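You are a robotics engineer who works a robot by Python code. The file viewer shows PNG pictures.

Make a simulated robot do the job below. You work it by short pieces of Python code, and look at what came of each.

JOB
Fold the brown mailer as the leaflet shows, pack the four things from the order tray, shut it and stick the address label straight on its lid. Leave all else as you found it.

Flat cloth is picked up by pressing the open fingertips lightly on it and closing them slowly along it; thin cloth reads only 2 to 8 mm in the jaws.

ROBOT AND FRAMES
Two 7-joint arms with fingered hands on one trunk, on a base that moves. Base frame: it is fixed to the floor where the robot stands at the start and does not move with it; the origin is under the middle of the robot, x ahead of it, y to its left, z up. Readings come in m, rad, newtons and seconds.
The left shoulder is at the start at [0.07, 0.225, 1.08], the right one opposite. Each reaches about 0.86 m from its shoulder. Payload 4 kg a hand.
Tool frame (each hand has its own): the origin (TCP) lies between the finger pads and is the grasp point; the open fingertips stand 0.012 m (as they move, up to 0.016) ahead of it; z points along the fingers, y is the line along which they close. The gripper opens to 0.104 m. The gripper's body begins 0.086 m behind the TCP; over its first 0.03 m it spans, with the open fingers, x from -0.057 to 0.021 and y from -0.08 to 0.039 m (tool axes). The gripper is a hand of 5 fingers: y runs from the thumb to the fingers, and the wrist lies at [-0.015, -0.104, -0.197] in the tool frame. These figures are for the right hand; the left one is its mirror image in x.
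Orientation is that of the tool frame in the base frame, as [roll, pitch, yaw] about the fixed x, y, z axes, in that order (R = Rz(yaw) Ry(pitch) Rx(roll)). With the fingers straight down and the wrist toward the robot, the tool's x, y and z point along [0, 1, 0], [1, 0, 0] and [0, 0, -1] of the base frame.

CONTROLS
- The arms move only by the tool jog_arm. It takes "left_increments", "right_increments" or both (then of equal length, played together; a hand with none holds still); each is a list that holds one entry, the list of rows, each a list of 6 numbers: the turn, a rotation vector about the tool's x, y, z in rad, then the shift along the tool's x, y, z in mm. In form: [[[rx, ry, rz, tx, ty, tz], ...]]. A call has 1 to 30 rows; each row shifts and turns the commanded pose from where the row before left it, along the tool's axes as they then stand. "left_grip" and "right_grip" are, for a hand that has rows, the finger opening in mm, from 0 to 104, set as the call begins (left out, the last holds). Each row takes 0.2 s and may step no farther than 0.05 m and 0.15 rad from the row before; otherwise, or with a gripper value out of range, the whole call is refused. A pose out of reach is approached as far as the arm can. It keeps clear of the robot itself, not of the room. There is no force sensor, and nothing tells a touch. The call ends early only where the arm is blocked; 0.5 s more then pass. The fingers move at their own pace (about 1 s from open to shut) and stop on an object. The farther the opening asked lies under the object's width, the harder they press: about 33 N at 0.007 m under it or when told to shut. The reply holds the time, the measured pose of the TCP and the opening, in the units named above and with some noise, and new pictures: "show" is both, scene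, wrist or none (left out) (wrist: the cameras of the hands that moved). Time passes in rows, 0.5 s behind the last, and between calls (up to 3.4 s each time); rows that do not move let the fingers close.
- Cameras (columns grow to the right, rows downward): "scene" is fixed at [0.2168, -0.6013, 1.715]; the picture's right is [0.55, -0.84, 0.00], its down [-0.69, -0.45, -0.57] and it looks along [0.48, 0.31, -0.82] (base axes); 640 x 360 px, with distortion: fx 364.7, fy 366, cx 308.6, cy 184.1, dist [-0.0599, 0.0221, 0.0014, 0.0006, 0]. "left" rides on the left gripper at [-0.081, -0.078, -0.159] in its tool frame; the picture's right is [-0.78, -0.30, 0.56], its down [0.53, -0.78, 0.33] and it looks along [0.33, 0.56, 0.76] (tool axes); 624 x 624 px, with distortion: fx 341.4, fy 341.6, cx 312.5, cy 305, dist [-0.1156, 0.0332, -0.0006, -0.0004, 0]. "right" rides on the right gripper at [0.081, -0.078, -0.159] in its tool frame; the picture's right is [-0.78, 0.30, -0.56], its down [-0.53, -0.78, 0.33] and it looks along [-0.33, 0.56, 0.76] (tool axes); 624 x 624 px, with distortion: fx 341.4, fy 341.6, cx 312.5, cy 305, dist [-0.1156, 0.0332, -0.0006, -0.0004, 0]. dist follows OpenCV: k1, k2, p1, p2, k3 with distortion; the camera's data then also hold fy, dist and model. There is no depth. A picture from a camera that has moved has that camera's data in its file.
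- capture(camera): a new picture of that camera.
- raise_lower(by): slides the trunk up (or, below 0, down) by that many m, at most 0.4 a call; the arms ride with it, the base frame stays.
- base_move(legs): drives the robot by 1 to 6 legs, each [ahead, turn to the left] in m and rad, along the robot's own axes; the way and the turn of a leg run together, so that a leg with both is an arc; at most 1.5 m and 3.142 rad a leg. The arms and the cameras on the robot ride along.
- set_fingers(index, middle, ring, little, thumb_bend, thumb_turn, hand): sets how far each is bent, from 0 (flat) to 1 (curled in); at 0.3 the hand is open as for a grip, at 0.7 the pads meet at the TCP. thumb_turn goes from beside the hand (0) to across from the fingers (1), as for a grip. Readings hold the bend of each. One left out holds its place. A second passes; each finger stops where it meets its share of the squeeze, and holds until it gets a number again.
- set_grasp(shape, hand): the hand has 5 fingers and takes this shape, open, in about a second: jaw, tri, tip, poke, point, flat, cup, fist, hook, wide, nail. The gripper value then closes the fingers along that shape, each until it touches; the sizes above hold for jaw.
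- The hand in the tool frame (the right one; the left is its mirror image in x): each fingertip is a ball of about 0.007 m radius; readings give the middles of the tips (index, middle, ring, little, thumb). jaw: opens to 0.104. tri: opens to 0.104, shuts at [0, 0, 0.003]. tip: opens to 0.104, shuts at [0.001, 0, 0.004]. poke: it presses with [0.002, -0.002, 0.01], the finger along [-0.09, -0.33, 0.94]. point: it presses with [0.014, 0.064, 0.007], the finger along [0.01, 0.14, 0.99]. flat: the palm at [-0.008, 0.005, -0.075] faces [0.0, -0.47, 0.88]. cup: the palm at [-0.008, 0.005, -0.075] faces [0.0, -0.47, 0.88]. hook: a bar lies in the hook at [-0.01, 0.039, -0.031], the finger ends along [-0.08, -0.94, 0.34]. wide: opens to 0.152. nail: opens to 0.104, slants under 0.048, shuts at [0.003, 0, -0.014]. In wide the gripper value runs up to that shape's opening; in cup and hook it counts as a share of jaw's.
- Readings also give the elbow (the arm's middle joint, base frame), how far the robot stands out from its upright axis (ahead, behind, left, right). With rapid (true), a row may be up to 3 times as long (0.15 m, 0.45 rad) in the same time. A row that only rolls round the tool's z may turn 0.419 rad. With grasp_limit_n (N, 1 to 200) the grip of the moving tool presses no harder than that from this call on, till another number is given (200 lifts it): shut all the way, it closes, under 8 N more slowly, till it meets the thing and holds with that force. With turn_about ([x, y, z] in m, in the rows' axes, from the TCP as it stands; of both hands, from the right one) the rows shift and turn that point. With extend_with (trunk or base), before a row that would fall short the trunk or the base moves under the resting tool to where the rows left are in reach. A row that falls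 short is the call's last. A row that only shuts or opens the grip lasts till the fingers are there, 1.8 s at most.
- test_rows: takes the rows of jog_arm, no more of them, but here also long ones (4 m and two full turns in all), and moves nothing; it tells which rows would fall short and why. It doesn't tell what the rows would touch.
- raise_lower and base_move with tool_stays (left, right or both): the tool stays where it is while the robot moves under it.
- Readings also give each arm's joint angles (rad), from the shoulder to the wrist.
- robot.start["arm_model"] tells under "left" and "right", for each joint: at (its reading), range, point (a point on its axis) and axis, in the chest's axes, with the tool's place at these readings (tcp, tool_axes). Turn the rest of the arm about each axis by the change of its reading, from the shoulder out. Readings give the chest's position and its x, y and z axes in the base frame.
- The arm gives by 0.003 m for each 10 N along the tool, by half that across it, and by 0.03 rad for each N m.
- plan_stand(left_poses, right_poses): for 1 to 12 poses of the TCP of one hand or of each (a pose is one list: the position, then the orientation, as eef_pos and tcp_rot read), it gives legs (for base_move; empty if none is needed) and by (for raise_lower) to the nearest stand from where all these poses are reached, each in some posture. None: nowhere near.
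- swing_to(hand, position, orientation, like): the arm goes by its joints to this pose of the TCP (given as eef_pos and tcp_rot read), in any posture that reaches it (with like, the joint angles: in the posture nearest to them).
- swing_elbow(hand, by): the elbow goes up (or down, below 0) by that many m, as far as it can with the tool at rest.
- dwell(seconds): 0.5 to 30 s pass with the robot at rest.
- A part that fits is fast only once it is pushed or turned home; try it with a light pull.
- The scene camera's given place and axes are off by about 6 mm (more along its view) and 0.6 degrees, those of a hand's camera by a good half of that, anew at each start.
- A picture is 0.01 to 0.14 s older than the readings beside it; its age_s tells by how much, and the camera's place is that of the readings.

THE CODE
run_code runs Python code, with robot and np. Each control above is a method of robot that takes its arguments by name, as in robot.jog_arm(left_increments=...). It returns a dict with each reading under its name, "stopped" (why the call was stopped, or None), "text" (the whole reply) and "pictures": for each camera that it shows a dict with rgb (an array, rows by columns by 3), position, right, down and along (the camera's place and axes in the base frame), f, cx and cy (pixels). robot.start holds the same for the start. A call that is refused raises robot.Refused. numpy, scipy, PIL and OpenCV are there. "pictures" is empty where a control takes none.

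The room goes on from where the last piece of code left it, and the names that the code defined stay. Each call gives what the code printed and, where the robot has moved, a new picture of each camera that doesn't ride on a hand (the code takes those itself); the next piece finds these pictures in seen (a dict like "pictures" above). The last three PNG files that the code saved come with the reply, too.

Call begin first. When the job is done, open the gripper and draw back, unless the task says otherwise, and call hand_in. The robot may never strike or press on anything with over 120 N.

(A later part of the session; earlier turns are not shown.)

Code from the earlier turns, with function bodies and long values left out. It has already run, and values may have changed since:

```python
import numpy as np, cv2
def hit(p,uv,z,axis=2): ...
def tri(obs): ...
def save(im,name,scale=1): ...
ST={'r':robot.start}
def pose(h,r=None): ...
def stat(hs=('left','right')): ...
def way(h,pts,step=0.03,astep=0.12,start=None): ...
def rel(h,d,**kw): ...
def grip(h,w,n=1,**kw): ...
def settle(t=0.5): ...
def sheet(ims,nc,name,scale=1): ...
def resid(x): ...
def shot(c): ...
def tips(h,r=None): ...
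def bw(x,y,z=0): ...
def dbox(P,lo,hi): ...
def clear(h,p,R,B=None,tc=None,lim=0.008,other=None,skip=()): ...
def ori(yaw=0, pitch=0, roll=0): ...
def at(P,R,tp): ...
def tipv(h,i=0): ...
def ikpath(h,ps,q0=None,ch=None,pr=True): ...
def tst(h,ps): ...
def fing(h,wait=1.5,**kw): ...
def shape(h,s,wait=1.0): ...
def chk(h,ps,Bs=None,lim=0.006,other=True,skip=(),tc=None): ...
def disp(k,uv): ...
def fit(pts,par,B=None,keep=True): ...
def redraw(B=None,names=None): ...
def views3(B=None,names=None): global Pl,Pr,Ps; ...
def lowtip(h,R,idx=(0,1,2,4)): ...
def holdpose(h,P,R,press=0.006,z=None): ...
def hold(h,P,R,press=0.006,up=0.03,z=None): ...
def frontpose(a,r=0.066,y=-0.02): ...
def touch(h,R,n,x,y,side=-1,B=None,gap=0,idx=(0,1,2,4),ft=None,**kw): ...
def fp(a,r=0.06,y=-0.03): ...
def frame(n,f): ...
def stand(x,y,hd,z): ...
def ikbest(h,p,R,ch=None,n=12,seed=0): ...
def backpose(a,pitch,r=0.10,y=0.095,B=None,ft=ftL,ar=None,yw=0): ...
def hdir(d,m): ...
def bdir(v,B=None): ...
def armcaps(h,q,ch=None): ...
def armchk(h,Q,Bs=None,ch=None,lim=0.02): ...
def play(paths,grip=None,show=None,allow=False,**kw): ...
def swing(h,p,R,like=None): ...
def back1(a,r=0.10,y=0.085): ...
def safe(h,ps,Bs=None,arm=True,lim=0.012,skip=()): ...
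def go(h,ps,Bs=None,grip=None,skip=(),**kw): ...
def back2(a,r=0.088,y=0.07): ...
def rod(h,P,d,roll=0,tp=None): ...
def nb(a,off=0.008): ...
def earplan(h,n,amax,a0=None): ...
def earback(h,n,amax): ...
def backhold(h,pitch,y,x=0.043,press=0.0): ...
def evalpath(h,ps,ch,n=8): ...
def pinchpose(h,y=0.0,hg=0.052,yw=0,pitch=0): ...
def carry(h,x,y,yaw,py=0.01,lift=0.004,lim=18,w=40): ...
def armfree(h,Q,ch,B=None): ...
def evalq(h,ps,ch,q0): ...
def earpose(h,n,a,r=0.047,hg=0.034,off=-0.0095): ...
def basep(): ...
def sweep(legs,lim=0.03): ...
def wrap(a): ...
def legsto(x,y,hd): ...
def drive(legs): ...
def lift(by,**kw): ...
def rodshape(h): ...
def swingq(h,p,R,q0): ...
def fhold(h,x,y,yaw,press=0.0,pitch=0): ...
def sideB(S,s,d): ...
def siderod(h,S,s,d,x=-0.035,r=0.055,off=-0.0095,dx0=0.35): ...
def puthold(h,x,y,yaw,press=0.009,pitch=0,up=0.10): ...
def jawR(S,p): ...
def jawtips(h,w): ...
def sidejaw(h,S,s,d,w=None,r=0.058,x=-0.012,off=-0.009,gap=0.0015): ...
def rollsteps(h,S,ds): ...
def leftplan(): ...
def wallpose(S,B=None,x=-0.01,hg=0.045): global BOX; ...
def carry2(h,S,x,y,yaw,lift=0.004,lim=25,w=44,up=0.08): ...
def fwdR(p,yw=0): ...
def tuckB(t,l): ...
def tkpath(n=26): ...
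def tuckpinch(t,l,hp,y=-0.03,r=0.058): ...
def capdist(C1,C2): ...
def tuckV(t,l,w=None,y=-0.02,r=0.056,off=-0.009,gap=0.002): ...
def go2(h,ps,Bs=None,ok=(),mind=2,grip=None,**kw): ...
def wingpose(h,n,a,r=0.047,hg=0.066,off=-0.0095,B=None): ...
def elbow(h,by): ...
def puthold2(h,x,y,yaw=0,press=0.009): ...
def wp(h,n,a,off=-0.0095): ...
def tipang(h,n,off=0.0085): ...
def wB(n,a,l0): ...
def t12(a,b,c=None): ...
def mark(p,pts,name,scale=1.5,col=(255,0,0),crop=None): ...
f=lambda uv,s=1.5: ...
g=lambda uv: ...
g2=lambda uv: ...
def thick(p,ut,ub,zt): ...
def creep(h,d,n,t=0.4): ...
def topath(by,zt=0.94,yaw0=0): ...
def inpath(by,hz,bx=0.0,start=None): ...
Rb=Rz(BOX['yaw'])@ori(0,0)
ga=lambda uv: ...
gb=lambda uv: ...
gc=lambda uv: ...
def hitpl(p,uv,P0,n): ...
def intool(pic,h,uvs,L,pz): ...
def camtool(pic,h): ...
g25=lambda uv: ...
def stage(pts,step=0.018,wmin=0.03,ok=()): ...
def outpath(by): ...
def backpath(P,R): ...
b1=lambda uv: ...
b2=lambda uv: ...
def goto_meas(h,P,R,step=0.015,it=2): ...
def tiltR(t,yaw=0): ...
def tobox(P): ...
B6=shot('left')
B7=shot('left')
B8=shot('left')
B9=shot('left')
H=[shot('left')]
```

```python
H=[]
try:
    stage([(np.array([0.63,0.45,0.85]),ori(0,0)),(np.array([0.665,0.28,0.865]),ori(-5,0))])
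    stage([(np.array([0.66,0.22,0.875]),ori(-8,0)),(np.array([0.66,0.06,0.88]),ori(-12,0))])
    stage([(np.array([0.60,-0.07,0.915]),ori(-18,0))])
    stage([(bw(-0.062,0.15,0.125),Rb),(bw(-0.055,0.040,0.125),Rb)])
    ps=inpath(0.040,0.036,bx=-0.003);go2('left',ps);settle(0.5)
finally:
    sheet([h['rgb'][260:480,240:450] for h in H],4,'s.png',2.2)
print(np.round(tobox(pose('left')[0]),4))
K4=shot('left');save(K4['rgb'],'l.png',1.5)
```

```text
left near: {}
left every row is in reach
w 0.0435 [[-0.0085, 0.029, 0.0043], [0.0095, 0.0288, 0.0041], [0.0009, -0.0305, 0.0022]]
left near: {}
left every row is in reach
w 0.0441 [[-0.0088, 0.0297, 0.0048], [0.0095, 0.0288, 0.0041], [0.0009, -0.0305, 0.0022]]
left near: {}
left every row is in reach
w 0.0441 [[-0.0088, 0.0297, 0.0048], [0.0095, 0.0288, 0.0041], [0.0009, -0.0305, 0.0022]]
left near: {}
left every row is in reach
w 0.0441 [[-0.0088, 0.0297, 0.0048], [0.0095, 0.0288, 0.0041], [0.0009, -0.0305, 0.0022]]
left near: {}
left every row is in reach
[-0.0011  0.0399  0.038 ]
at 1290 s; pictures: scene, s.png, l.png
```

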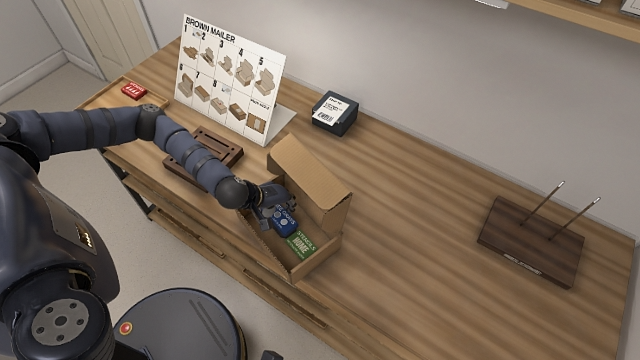

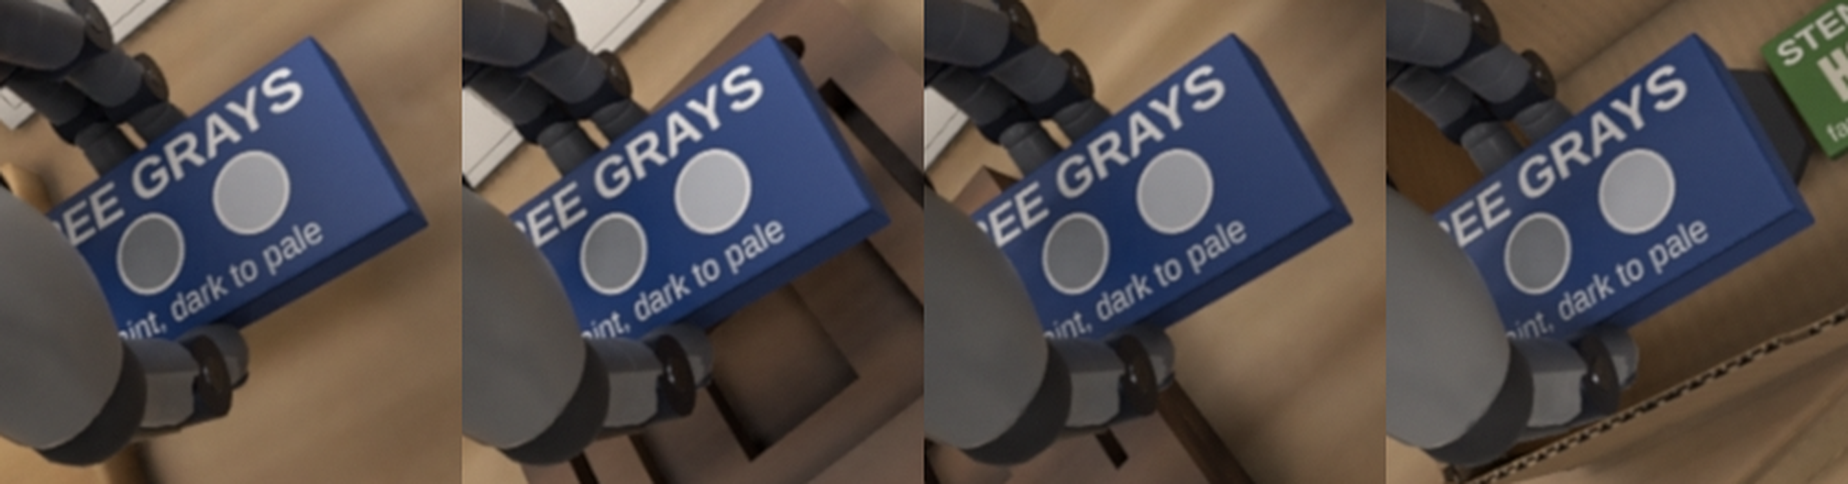

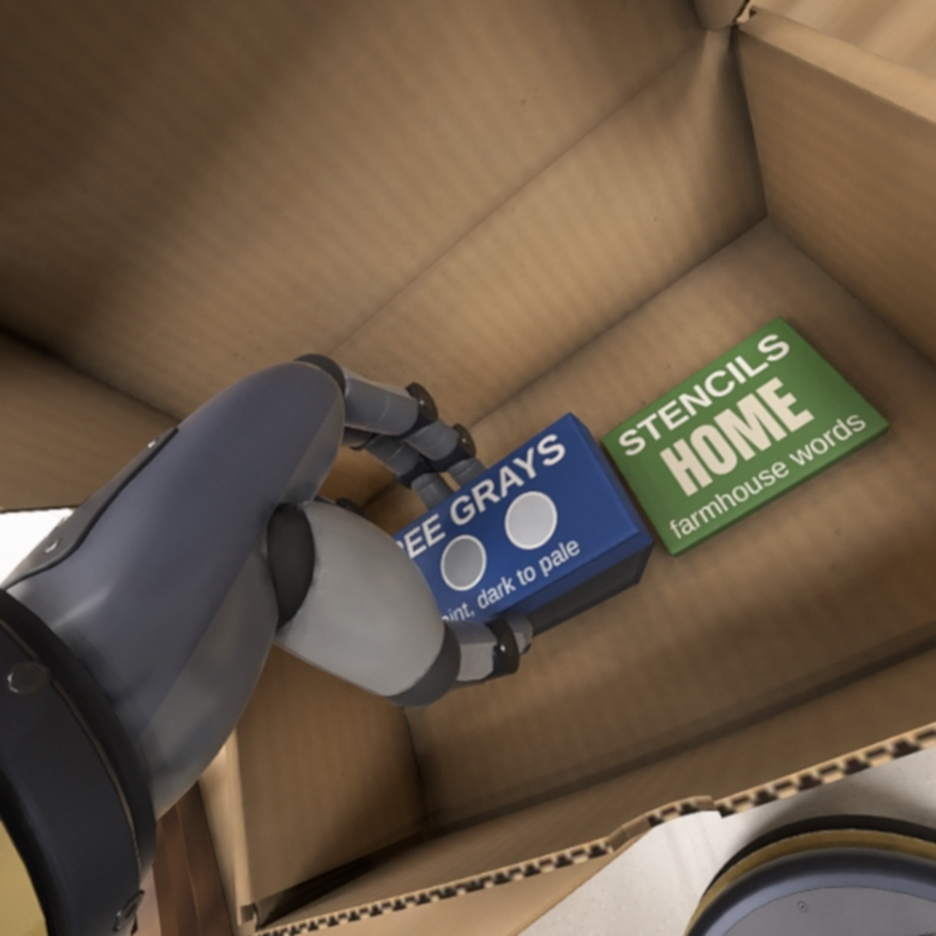

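```python
zt=pose('left')[0][2]+0.004
print(np.round([tobox(hit(K4,f(u),zt)) for u in ((570,413),(640,533))],4))
by=0.041
play({'left':way('left',[(bw(-0.005,by,0.028),Rb),(bw(-0.005,by,0.022),Rb)],step=0.004)});settle(0.5)
print(np.round(tobox(pose('left')[0]),4))
grip('left',62);settle(1.0)
go2('left',outpath(by),ok=('floor','table'));settle(0.5)
K5=shot('left');save(K5['rgb'],'l.png',1.5)
```

```text
[[ 0.0241 -0.0143  0.042 ]
 [-0.0254 -0.0157  0.042 ]]
[-0.0041  0.0418  0.0239]
left near: {}
left every row is in reach
at 1298 s; pictures: scene, l.png
```

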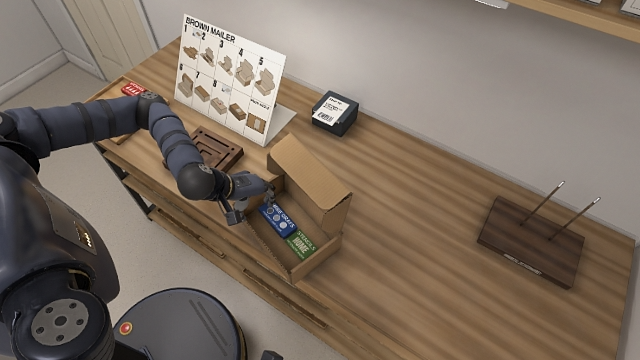

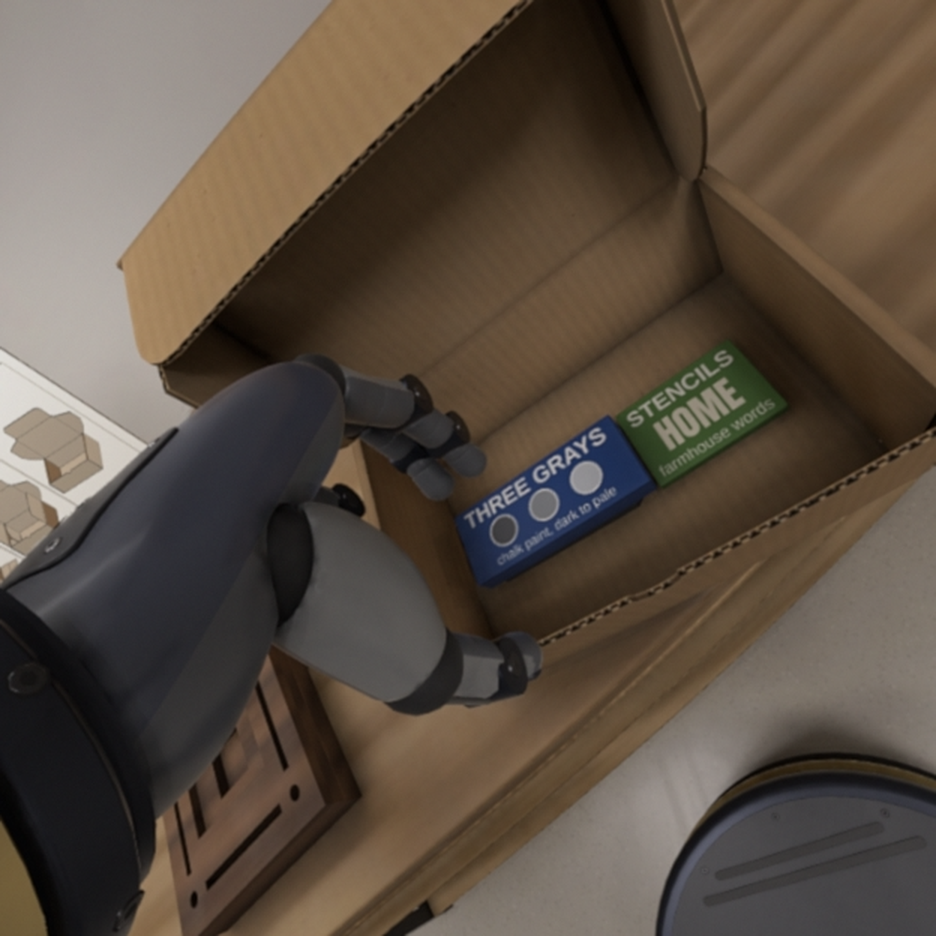

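```python
go2('left',backpath([0.74,0.50,0.875],ori(0,0)));settle(0.5);R1=shot('left')
ps=way('left',[(np.array([0.745,0.575,0.87]),ori(0,0))]);go2('left',ps);settle(0.5);R2=shot('left');stat(('left',))
save(R1['rgb'][250:560,200:520],'l.png',3.5);save(R2['rgb'][230:540,290:610],'s.png',3.5)
```

```text
left near: {}
left every row is in reach
left near: {}
left every row is in reach
left [0.7443 0.5762 0.8678] [-3.139  0.006  1.571] w 0.0616 q [ 0.829  1.475 -1.299  0.805  2.3   -0.646 -0.714] elb [0.3835, 0.4533, 1.1769]
t 1306.4 base [0.1161, -0.0429, -0.297] chest [0.1168, -0.0433, 1.2047]
at 1306 s; pictures: scene, l.png, s.png
```

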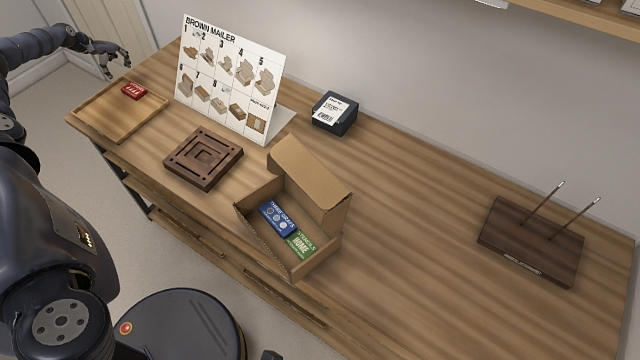

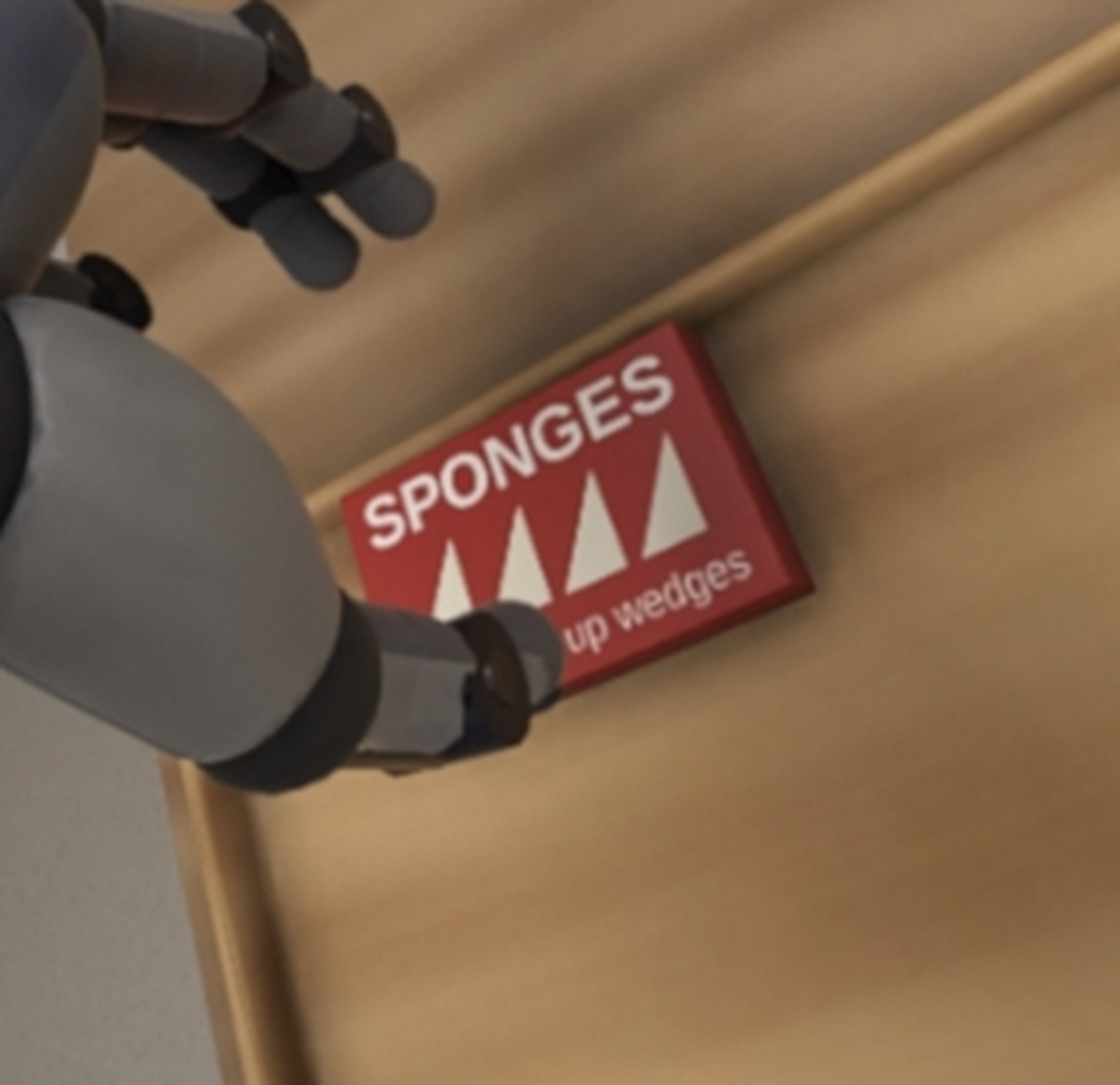

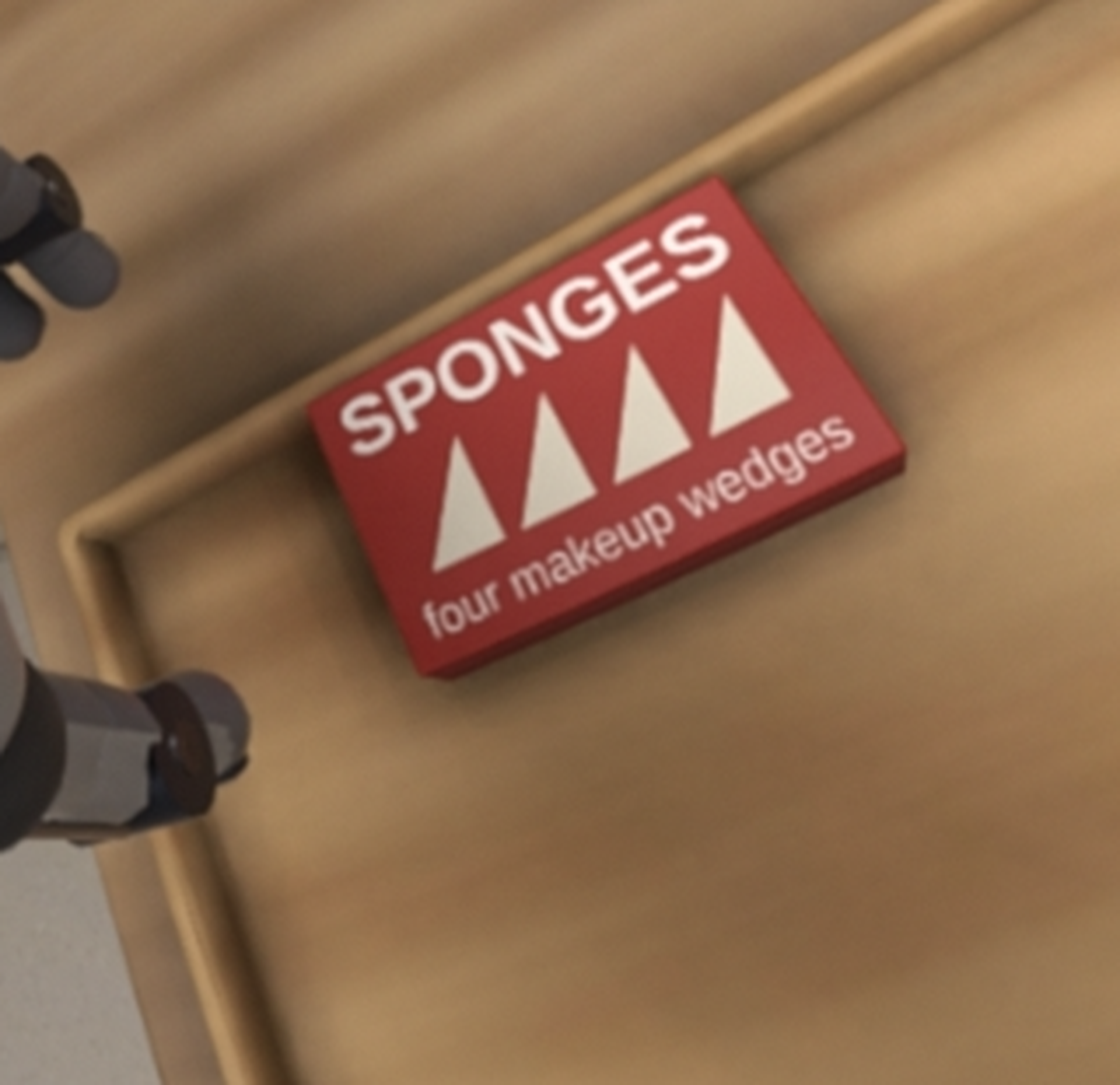

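```python
r1=lambda uv:(np.array(uv)+.5)/3.5-.5+[200,250]
r2=lambda uv:(np.array(uv)+.5)/3.5-.5+[290,230]
for n,u1,u2 in [('BL',(340,496),(306,407)),('BR',(672,321),(718,175)),('FR',(794,582),(906,448))]:
    P,e=tri([(R1,r1(u1)),(R2,r2(u2))]);print(n,np.round(P,4),np.round(e,2))
print('FL',hit(R2,r2((420,672)),0.8125))
print('rim top',[np.round(hit(R2,r2(u),0.813),4) for u in ((75,528),(500,275),(850,70))],'rim outer',[np.round(hit(R2,r2(u),0.812),4) for u in ((500,262),(850,55))],'foot',[np.round(hit(R2,r2(u),0.797),4) for u in ((120,543),(260,470),(760,185),(1000,35))])
```

```text
BL [0.7606 0.555  0.8123] [0.43 0.5 ]
BR [0.7569 0.4702 0.8141] [0.07 0.08]
FR [0.7035 0.4717 0.8117] [0.13 0.15]
FL [0.7066 0.5564 0.8125]
rim top [array([0.7626, 0.6114, 0.813 ]), array([0.7627, 0.5107, 0.813 ]), array([0.7611, 0.4426, 0.813 ])] rim outer [array([0.7654, 0.5095, 0.812 ]), array([0.7639, 0.4407, 0.812 ])] foot [array([0.7613, 0.6106, 0.797 ]), array([0.7599, 0.574 , 0.797 ]), array([0.7582, 0.4632, 0.797 ]), array([0.7588, 0.4161, 0.797 ])]
at 1306 s; pictures: none, as the robot has not moved
```

```python
cr=np.array([0.732,0.5134,0.8125])
RR=ori(87.5,0)
ps=way('left',[(np.array([0.72,0.54,0.88]),ori(30,0)),(np.array([cr[0]-0.003,cr[1],0.86]),RR),(np.array([cr[0]-0.003,cr[1],0.83]),RR)],step=0.02,astep=0.1)
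ps2=way('left',[(np.array([cr[0]-0.003,cr[1],0.81]),RR),(np.array([0.67,cr[1],0.81]),RR)],start=ps[-1])
print(safe('left',ps+ps2))
```

```text
left near: {'tray': ('f02', -16, 19), 'table': ('f02', 7, 19)}
left every row is in reach
{'tray': ('f02', -16, 19), 'table': ('f02', 7, 19)}
at 1306 s; pictures: scene
```

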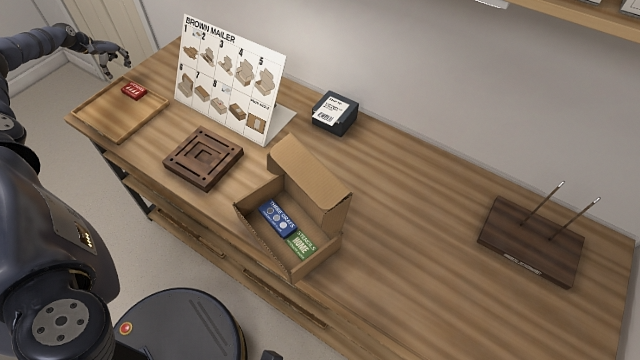

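```python
go2('left',ps,grip=100,ok=('tray',));settle(0.6);stat(('left',))
goto_meas('left',[cr[0]-0.002,cr[1],0.83],RR,it=1)
T=tips('left')[[0,1,4]];print(np.round(T,4))
R3=shot('left');mark(R3,[[t[0],t[1],0.805] for t in T],'l.png',3,(255,255,0),(200,230,520,570))
```

```text
left near: {'tray': ('f02', 4, 18)}
left every row is in reach
left [0.7288 0.5149 0.8296] [-3.141 -0.003  3.097] w 0.0949 q [ 0.935  1.309 -1.33   1.154  0.908 -1.297  1.88 ] elb [0.4244, 0.4239, 1.1484]
t 1311.1 base [0.1161, -0.0429, -0.297] chest [0.1163, -0.0441, 1.2071]
err [ 1.  -1.3  0.1]
[[0.7414 0.5695 0.8287]
 [0.7241 0.5698 0.8283]
 [0.7283 0.4542 0.8295]]
at 1314 s; pictures: scene, l.png
```

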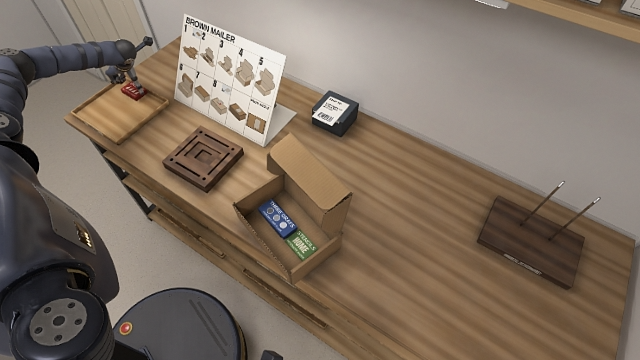

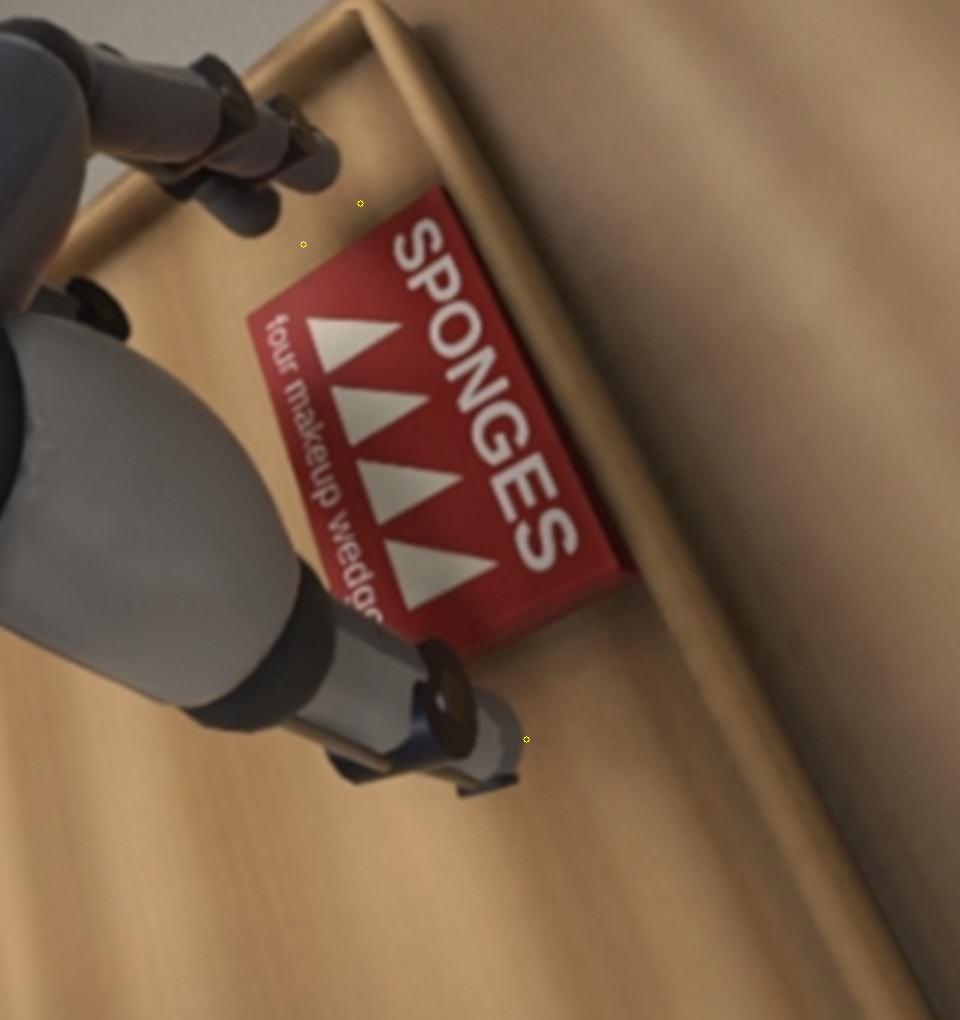

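```python
creep('left',[0,0.001,-0.015],1);creep('left',[0,0,-0.008],1)
grip('left',0,grasp_limit_n=8);settle(1.5)
print('w',ST['r']['left_gripper_width'],np.round(ST['r']['left_fingertips'],4)[[0,1,4]].tolist(),np.round(tips('left')[:,2],4))
H=[shot('left')]
rel('left',[-0.003,0,0.004],step=0.002);rel('left',[-0.065,-0.01,0],step=0.008);settle(0.5);H.append(shot('left'))
print('w',ST['r']['left_gripper_width'])
rel('left',[0,0,-0.0035],step=0.002);grip('left',100);settle(1.0)
rel('left',[0,0,0.045],step=0.012);settle(0.5);H.append(shot('left'))
sheet([h['rgb'][230:570,200:520] for h in H],3,'l.png',2)
```

```text
cmd [0.731  0.5131 0.8151] err [0.4 1.6 1. ] tipz [0.8129 0.8125 0.872  0.8781 0.8137]
   cmd [0.731  0.5131 0.8071] err [0.6 0.9 0.2] tipz [0.8041 0.8037 0.8632 0.8693 0.8049]
w 0.0819 [[-0.0097, 0.0464, 0.0037], [0.0093, 0.0475, 0.0038], [0.0006, -0.0473, 0.002]] [0.8037 0.8037 0.8719 0.877  0.8055]
w 0.0819
at 1328 s; pictures: scene, l.png
```

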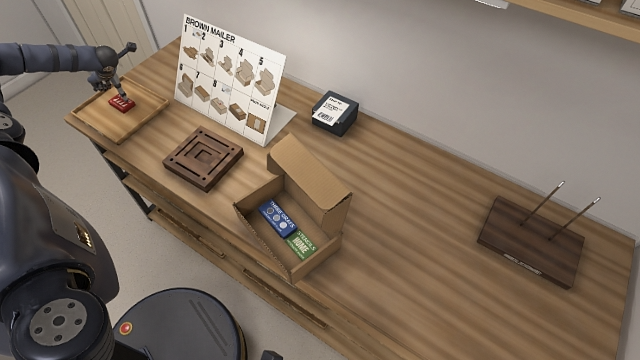

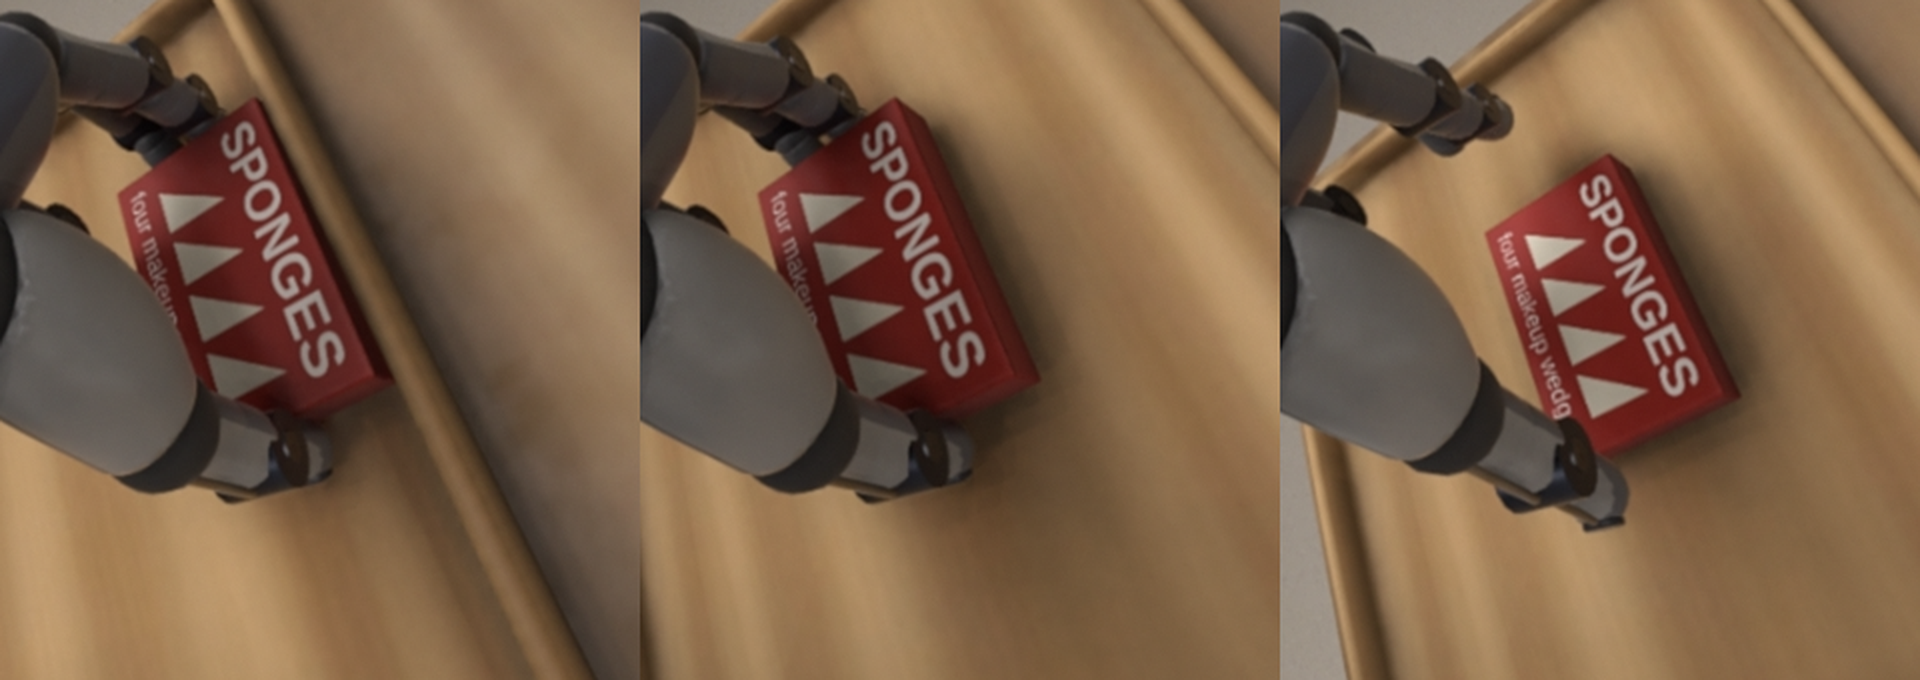

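```python
q=lambda uv:(np.array(uv)-[1280,0]+.5)/2-.5+[200,230]
Q=np.array([hit(H[2],q(u),0.8125) for u in ((1484,232),(1612,153),(1724,397))]);print(np.round(Q,4))
cr=(Q[0]+Q[2])/2;d=Q[1]-Q[2];yw=np.degrees(np.arctan2(d[1],d[0]))-90;print(cr,yw)
RR=ori(yw,0)
go2('left',way('left',[(np.array([cr[0],cr[1],0.86]),RR)],astep=0.1),grip=70);settle(0.5)
goto_meas('left',[cr[0],cr[1],0.83],RR,it=1)
T=tips('left')[[0,1,4]];print(np.round(T,4))
R4=shot('left');mark(R4,[[t[0],t[1],0.805] for t in T],'l.png',3,(255,255,0),(200,230,520,570))
```

```text
[[0.6373 0.5451 0.8125]
 [0.693  0.5416 0.8125]
 [0.6882 0.4569 0.8125]]
[0.6627 0.501  0.8125] -3.2083249566126426
left near: {}
left every row is in reach
left at [0.6639 0.5027 0.8624] err mm [1.2 1.7 2.4] deg [0.1 0.4 0.2] w 0.0698
err [ 0.3 -1.  -1.1]
[[0.7046 0.4917 0.826 ]
 [0.7047 0.5082 0.8262]
 [0.6206 0.5034 0.8276]]
at 1335 s; pictures: scene, l.png
```

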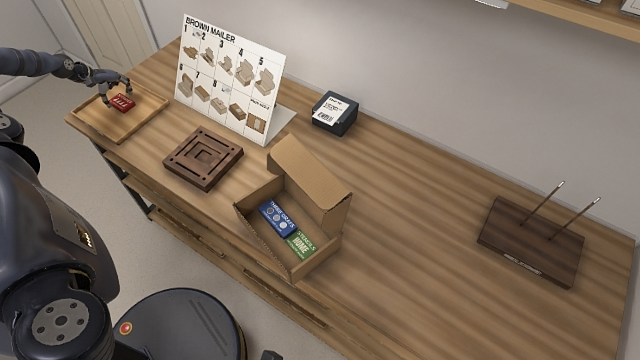

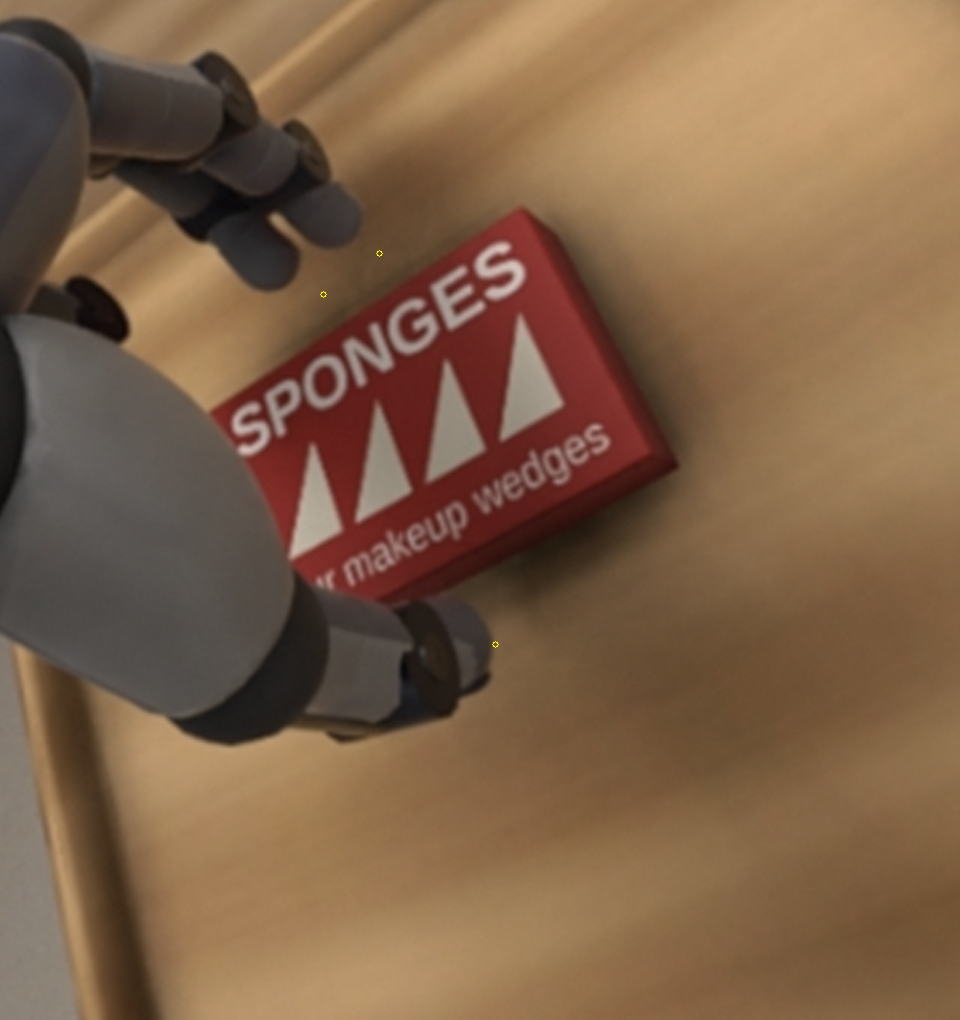

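```python
creep('left',[0,0,-0.014],1);creep('left',[0,0,-0.0075],1)
grip('left',0,grasp_limit_n=10);settle(1.5)
print('w',ST['r']['left_gripper_width'],np.round(ST['r']['left_fingertips'],4)[[0,1,4]].tolist(),np.round(tips('left')[:,2],4))
H=[shot('left')]
rel('left',[0,0,0.012],step=0.004);rel('left',[0,-0.01,0.02],step=0.007);settle(0.5);H.append(shot('left'))
settle(4);H.append(shot('left'))
print('w',ST['r']['left_gripper_width'],np.round(ST['r']['left_fingertips'],4)[[0,1,4]].tolist())
sheet([h['rgb'][260:480,240:450] for h in H],3,'l.png',3)
print('blue end',[np.round(tobox(hit(K5,f(u),0.793+0.026)),4) for u in ((609,416),(650,482),(455,516),(481,587))])
```

```text
cmd [0.6631 0.5    0.8149] err [-0.6  1.3  2.4] tipz [0.8128 0.813  0.8725 0.8786 0.8144]
   cmd [0.6631 0.5    0.8074] err [-0.9  1.2  2. ] tipz [0.8049 0.8051 0.8646 0.8707 0.8065]
w 0.0492 [[-0.0091, 0.0311, 0.004], [0.0081, 0.0307, 0.0036], [-0.001, -0.0341, 0.0029]] [0.8045 0.8049 0.873  0.8791 0.806 ]
w 0.0492 [[-0.0091, 0.0311, 0.004], [0.0081, 0.0307, 0.0036], [-0.001, -0.0341, 0.0029]]
blue end [array([ 0.0192, -0.0153,  0.026 ]), array([-0.0292, -0.0161,  0.026 ]), array([0.0188, 0.1022, 0.026 ]), array([-0.0331,  0.1009,  0.026 ])]
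at 1347 s; pictures: scene, l.png
```

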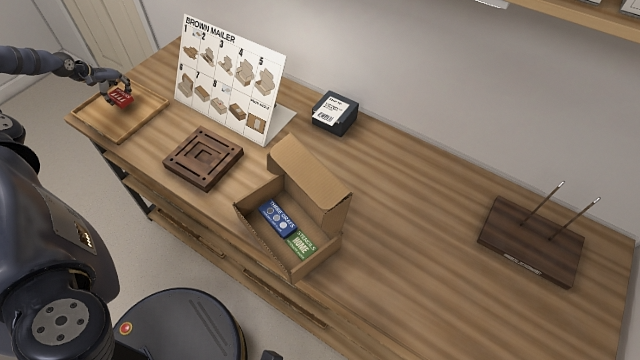

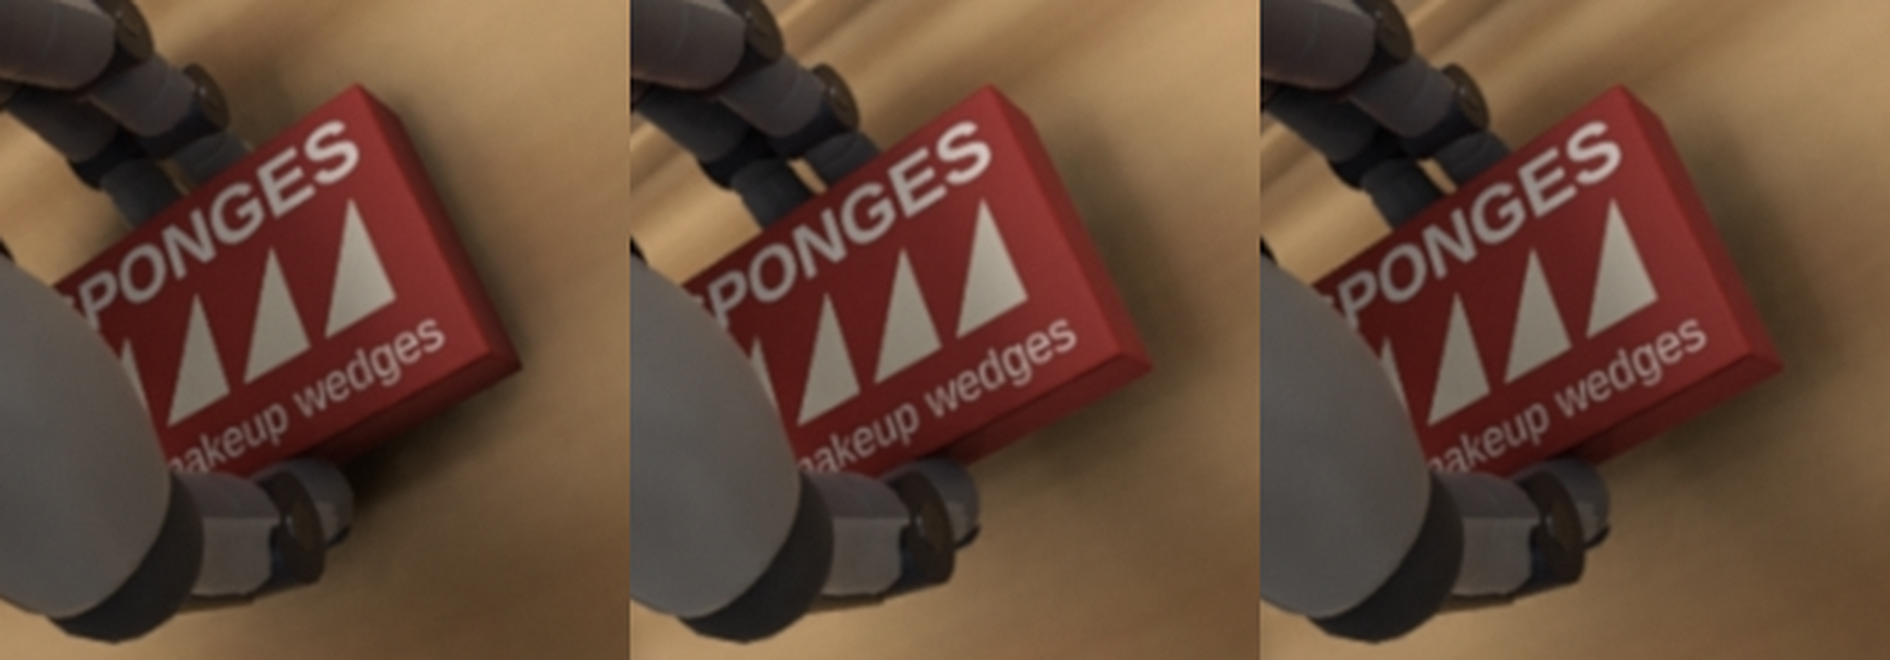

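```python
H=[]
try:
    stage([(np.array([0.66,0.45,0.85]),ori(0,0)),(np.array([0.665,0.28,0.865]),ori(-5,0))])
    stage([(np.array([0.66,0.22,0.875]),ori(-8,0)),(np.array([0.66,0.06,0.88]),ori(-12,0))])
    stage([(np.array([0.60,-0.07,0.915]),ori(-18,0))])
    stage([(bw(-0.062,0.15,0.125),Rb),(bw(-0.055,-0.062,0.125),Rb)])
    ps=inpath(-0.062,0.045,bx=-0.002);go2('left',ps);settle(0.5)
finally:
    sheet([h['rgb'][260:480,240:450] for h in H],4,'s.png',2.2)
print(np.round(tobox(pose('left')[0]),4))
K6=shot('left');save(K6['rgb'],'l.png',1.5)
```

```text
left near: {}
left every row is in reach
w 0.049 [[-0.0089, 0.0305, 0.0041], [0.0098, 0.0301, 0.0034], [-0.001, -0.0341, 0.0029]]
left near: {}
left every row is in reach
left at [0.6589 0.0617 0.8827] err mm [-1.1  1.7  2.7] deg [-0.2  0.3  0.3] w 0.048
w 0.048 [[-0.0089, 0.0305, 0.0041], [0.0098, 0.0301, 0.0034], [-0.001, -0.0341, 0.0029]]
left near: {}
left every row is in reach
left at [ 0.6011 -0.0682  0.9174] err mm [1.1 1.8 2.4] deg [-0.   0.2  0. ] w 0.048
w 0.048 [[-0.0089, 0.0305, 0.0041], [0.0098, 0.0301, 0.0034], [-0.001, -0.0341, 0.0029]]
left near: {}
left every row is in reach
left at [ 0.5045 -0.3433  0.9204] err mm [ 2.2 -0.9  2.4] deg [0.1 0.1 0.1] w 0.0474
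w 0.0474 [[-0.0089, 0.0305, 0.0041], [0.0079, 0.0308, 0.0037], [-0.0009, -0.0336, 0.0028]]
left near: {}
left every row is in reach
left at [ 0.5551 -0.3597  0.8398] err mm [ 2.5 -0.8  1.8] deg [-0.   0.2  0.1] w 0.0474
[ 0.0005 -0.0619  0.0471]
at 1364 s; pictures: scene, s.png, l.png
```

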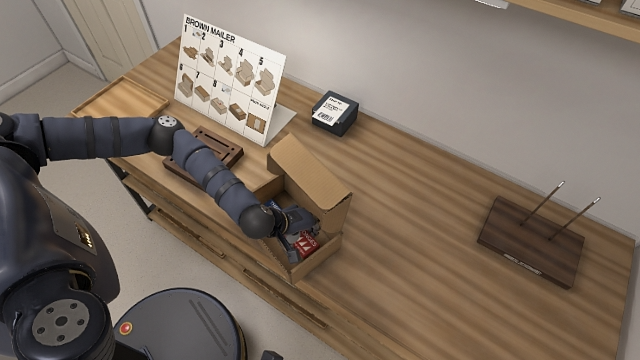

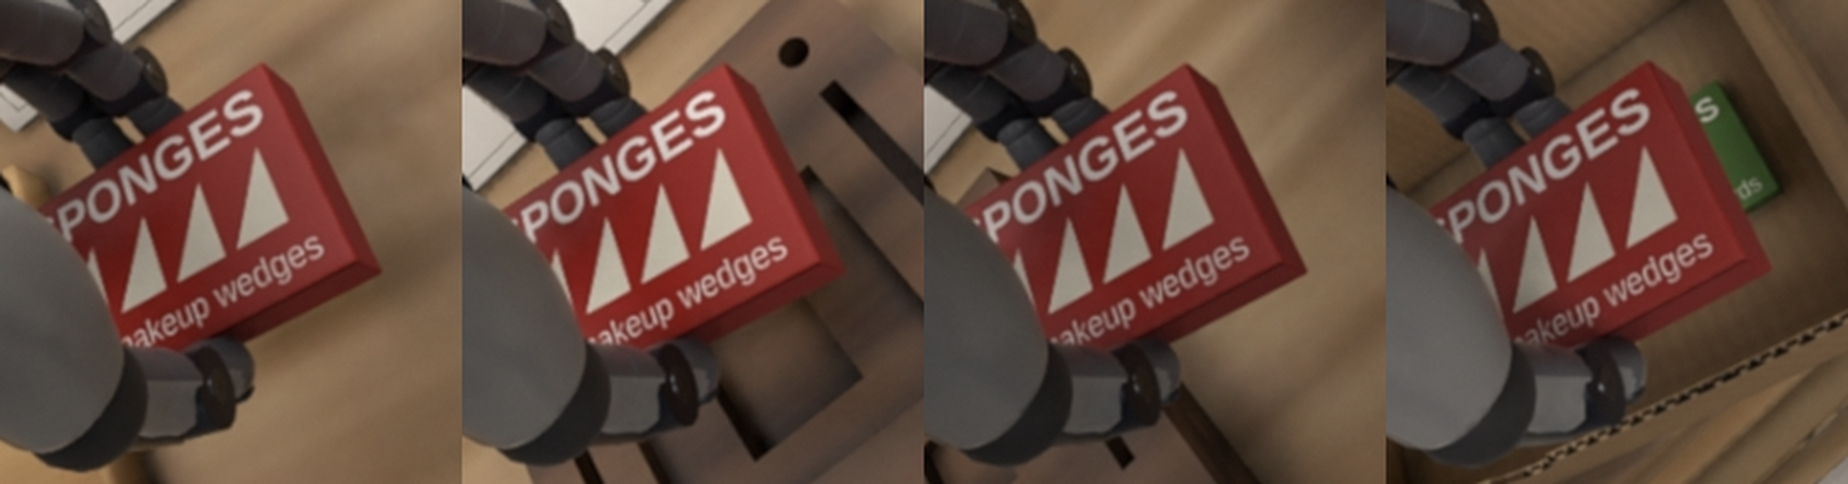

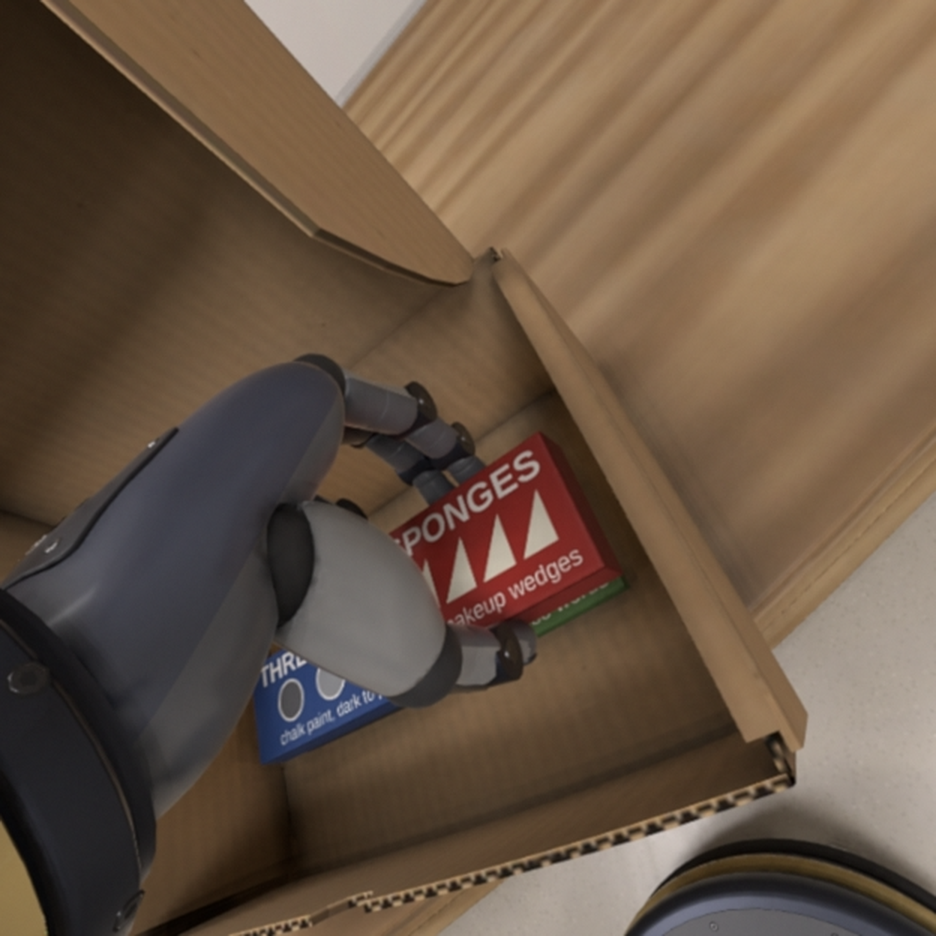

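```python
zt=pose('left')[0][2]+0.003
E=np.array([tobox(hit(K6,f(u),zt)) for u in ((539,432),(606,567))]);print(np.round(E,4))
dy=np.clip(-0.1035-E[:,1].mean(),-0.005,0.005);print(dy)
by=-0.062+dy
play({'left':way('left',[(bw(-0.002,by,0.04),Rb),(bw(-0.002,by,0.028),Rb),(bw(-0.002,by,0.0215),Rb)],step=0.004)});settle(0.5)
print(np.round(tobox(pose('left')[0]),4))
grip('left',66);settle(1.0)
go2('left',outpath(by),ok=('floor','table'));settle(0.5)
go2('left',way('left',[(bw(-0.075,0.03,0.15),Rb)]));settle(0.5)
K7=shot('left');save(K7['rgb'],'l.png',1.5)
```

```text
[[ 0.0263 -0.1026  0.0501]
 [-0.0284 -0.1032  0.0501]]
-0.0006004639296265379
left at [ 0.5546 -0.3587  0.8173] err mm [2.1 0.8 2.8] deg [-0.   0.2  0.1] w 0.0478
[-0.0004 -0.0613  0.0245]
left at [ 0.5544 -0.359   0.8173] err mm [1.9 0.5 2.8] deg [-0.1  0.2  0.1] w 0.0674
left near: {}
left every row is in reach
left at [ 0.4958 -0.3407  0.931 ] err mm [ 3.2 -0.8  3. ] deg [-0.1  0.1  0.1] w 0.0674
left near: {}
left every row is in reach
left at [ 0.5145 -0.2483  0.9462] err mm [2.7 0.5 3.2] deg [-0.2  0.1  0.2] w 0.0674
at 1374 s; pictures: scene, l.png
```

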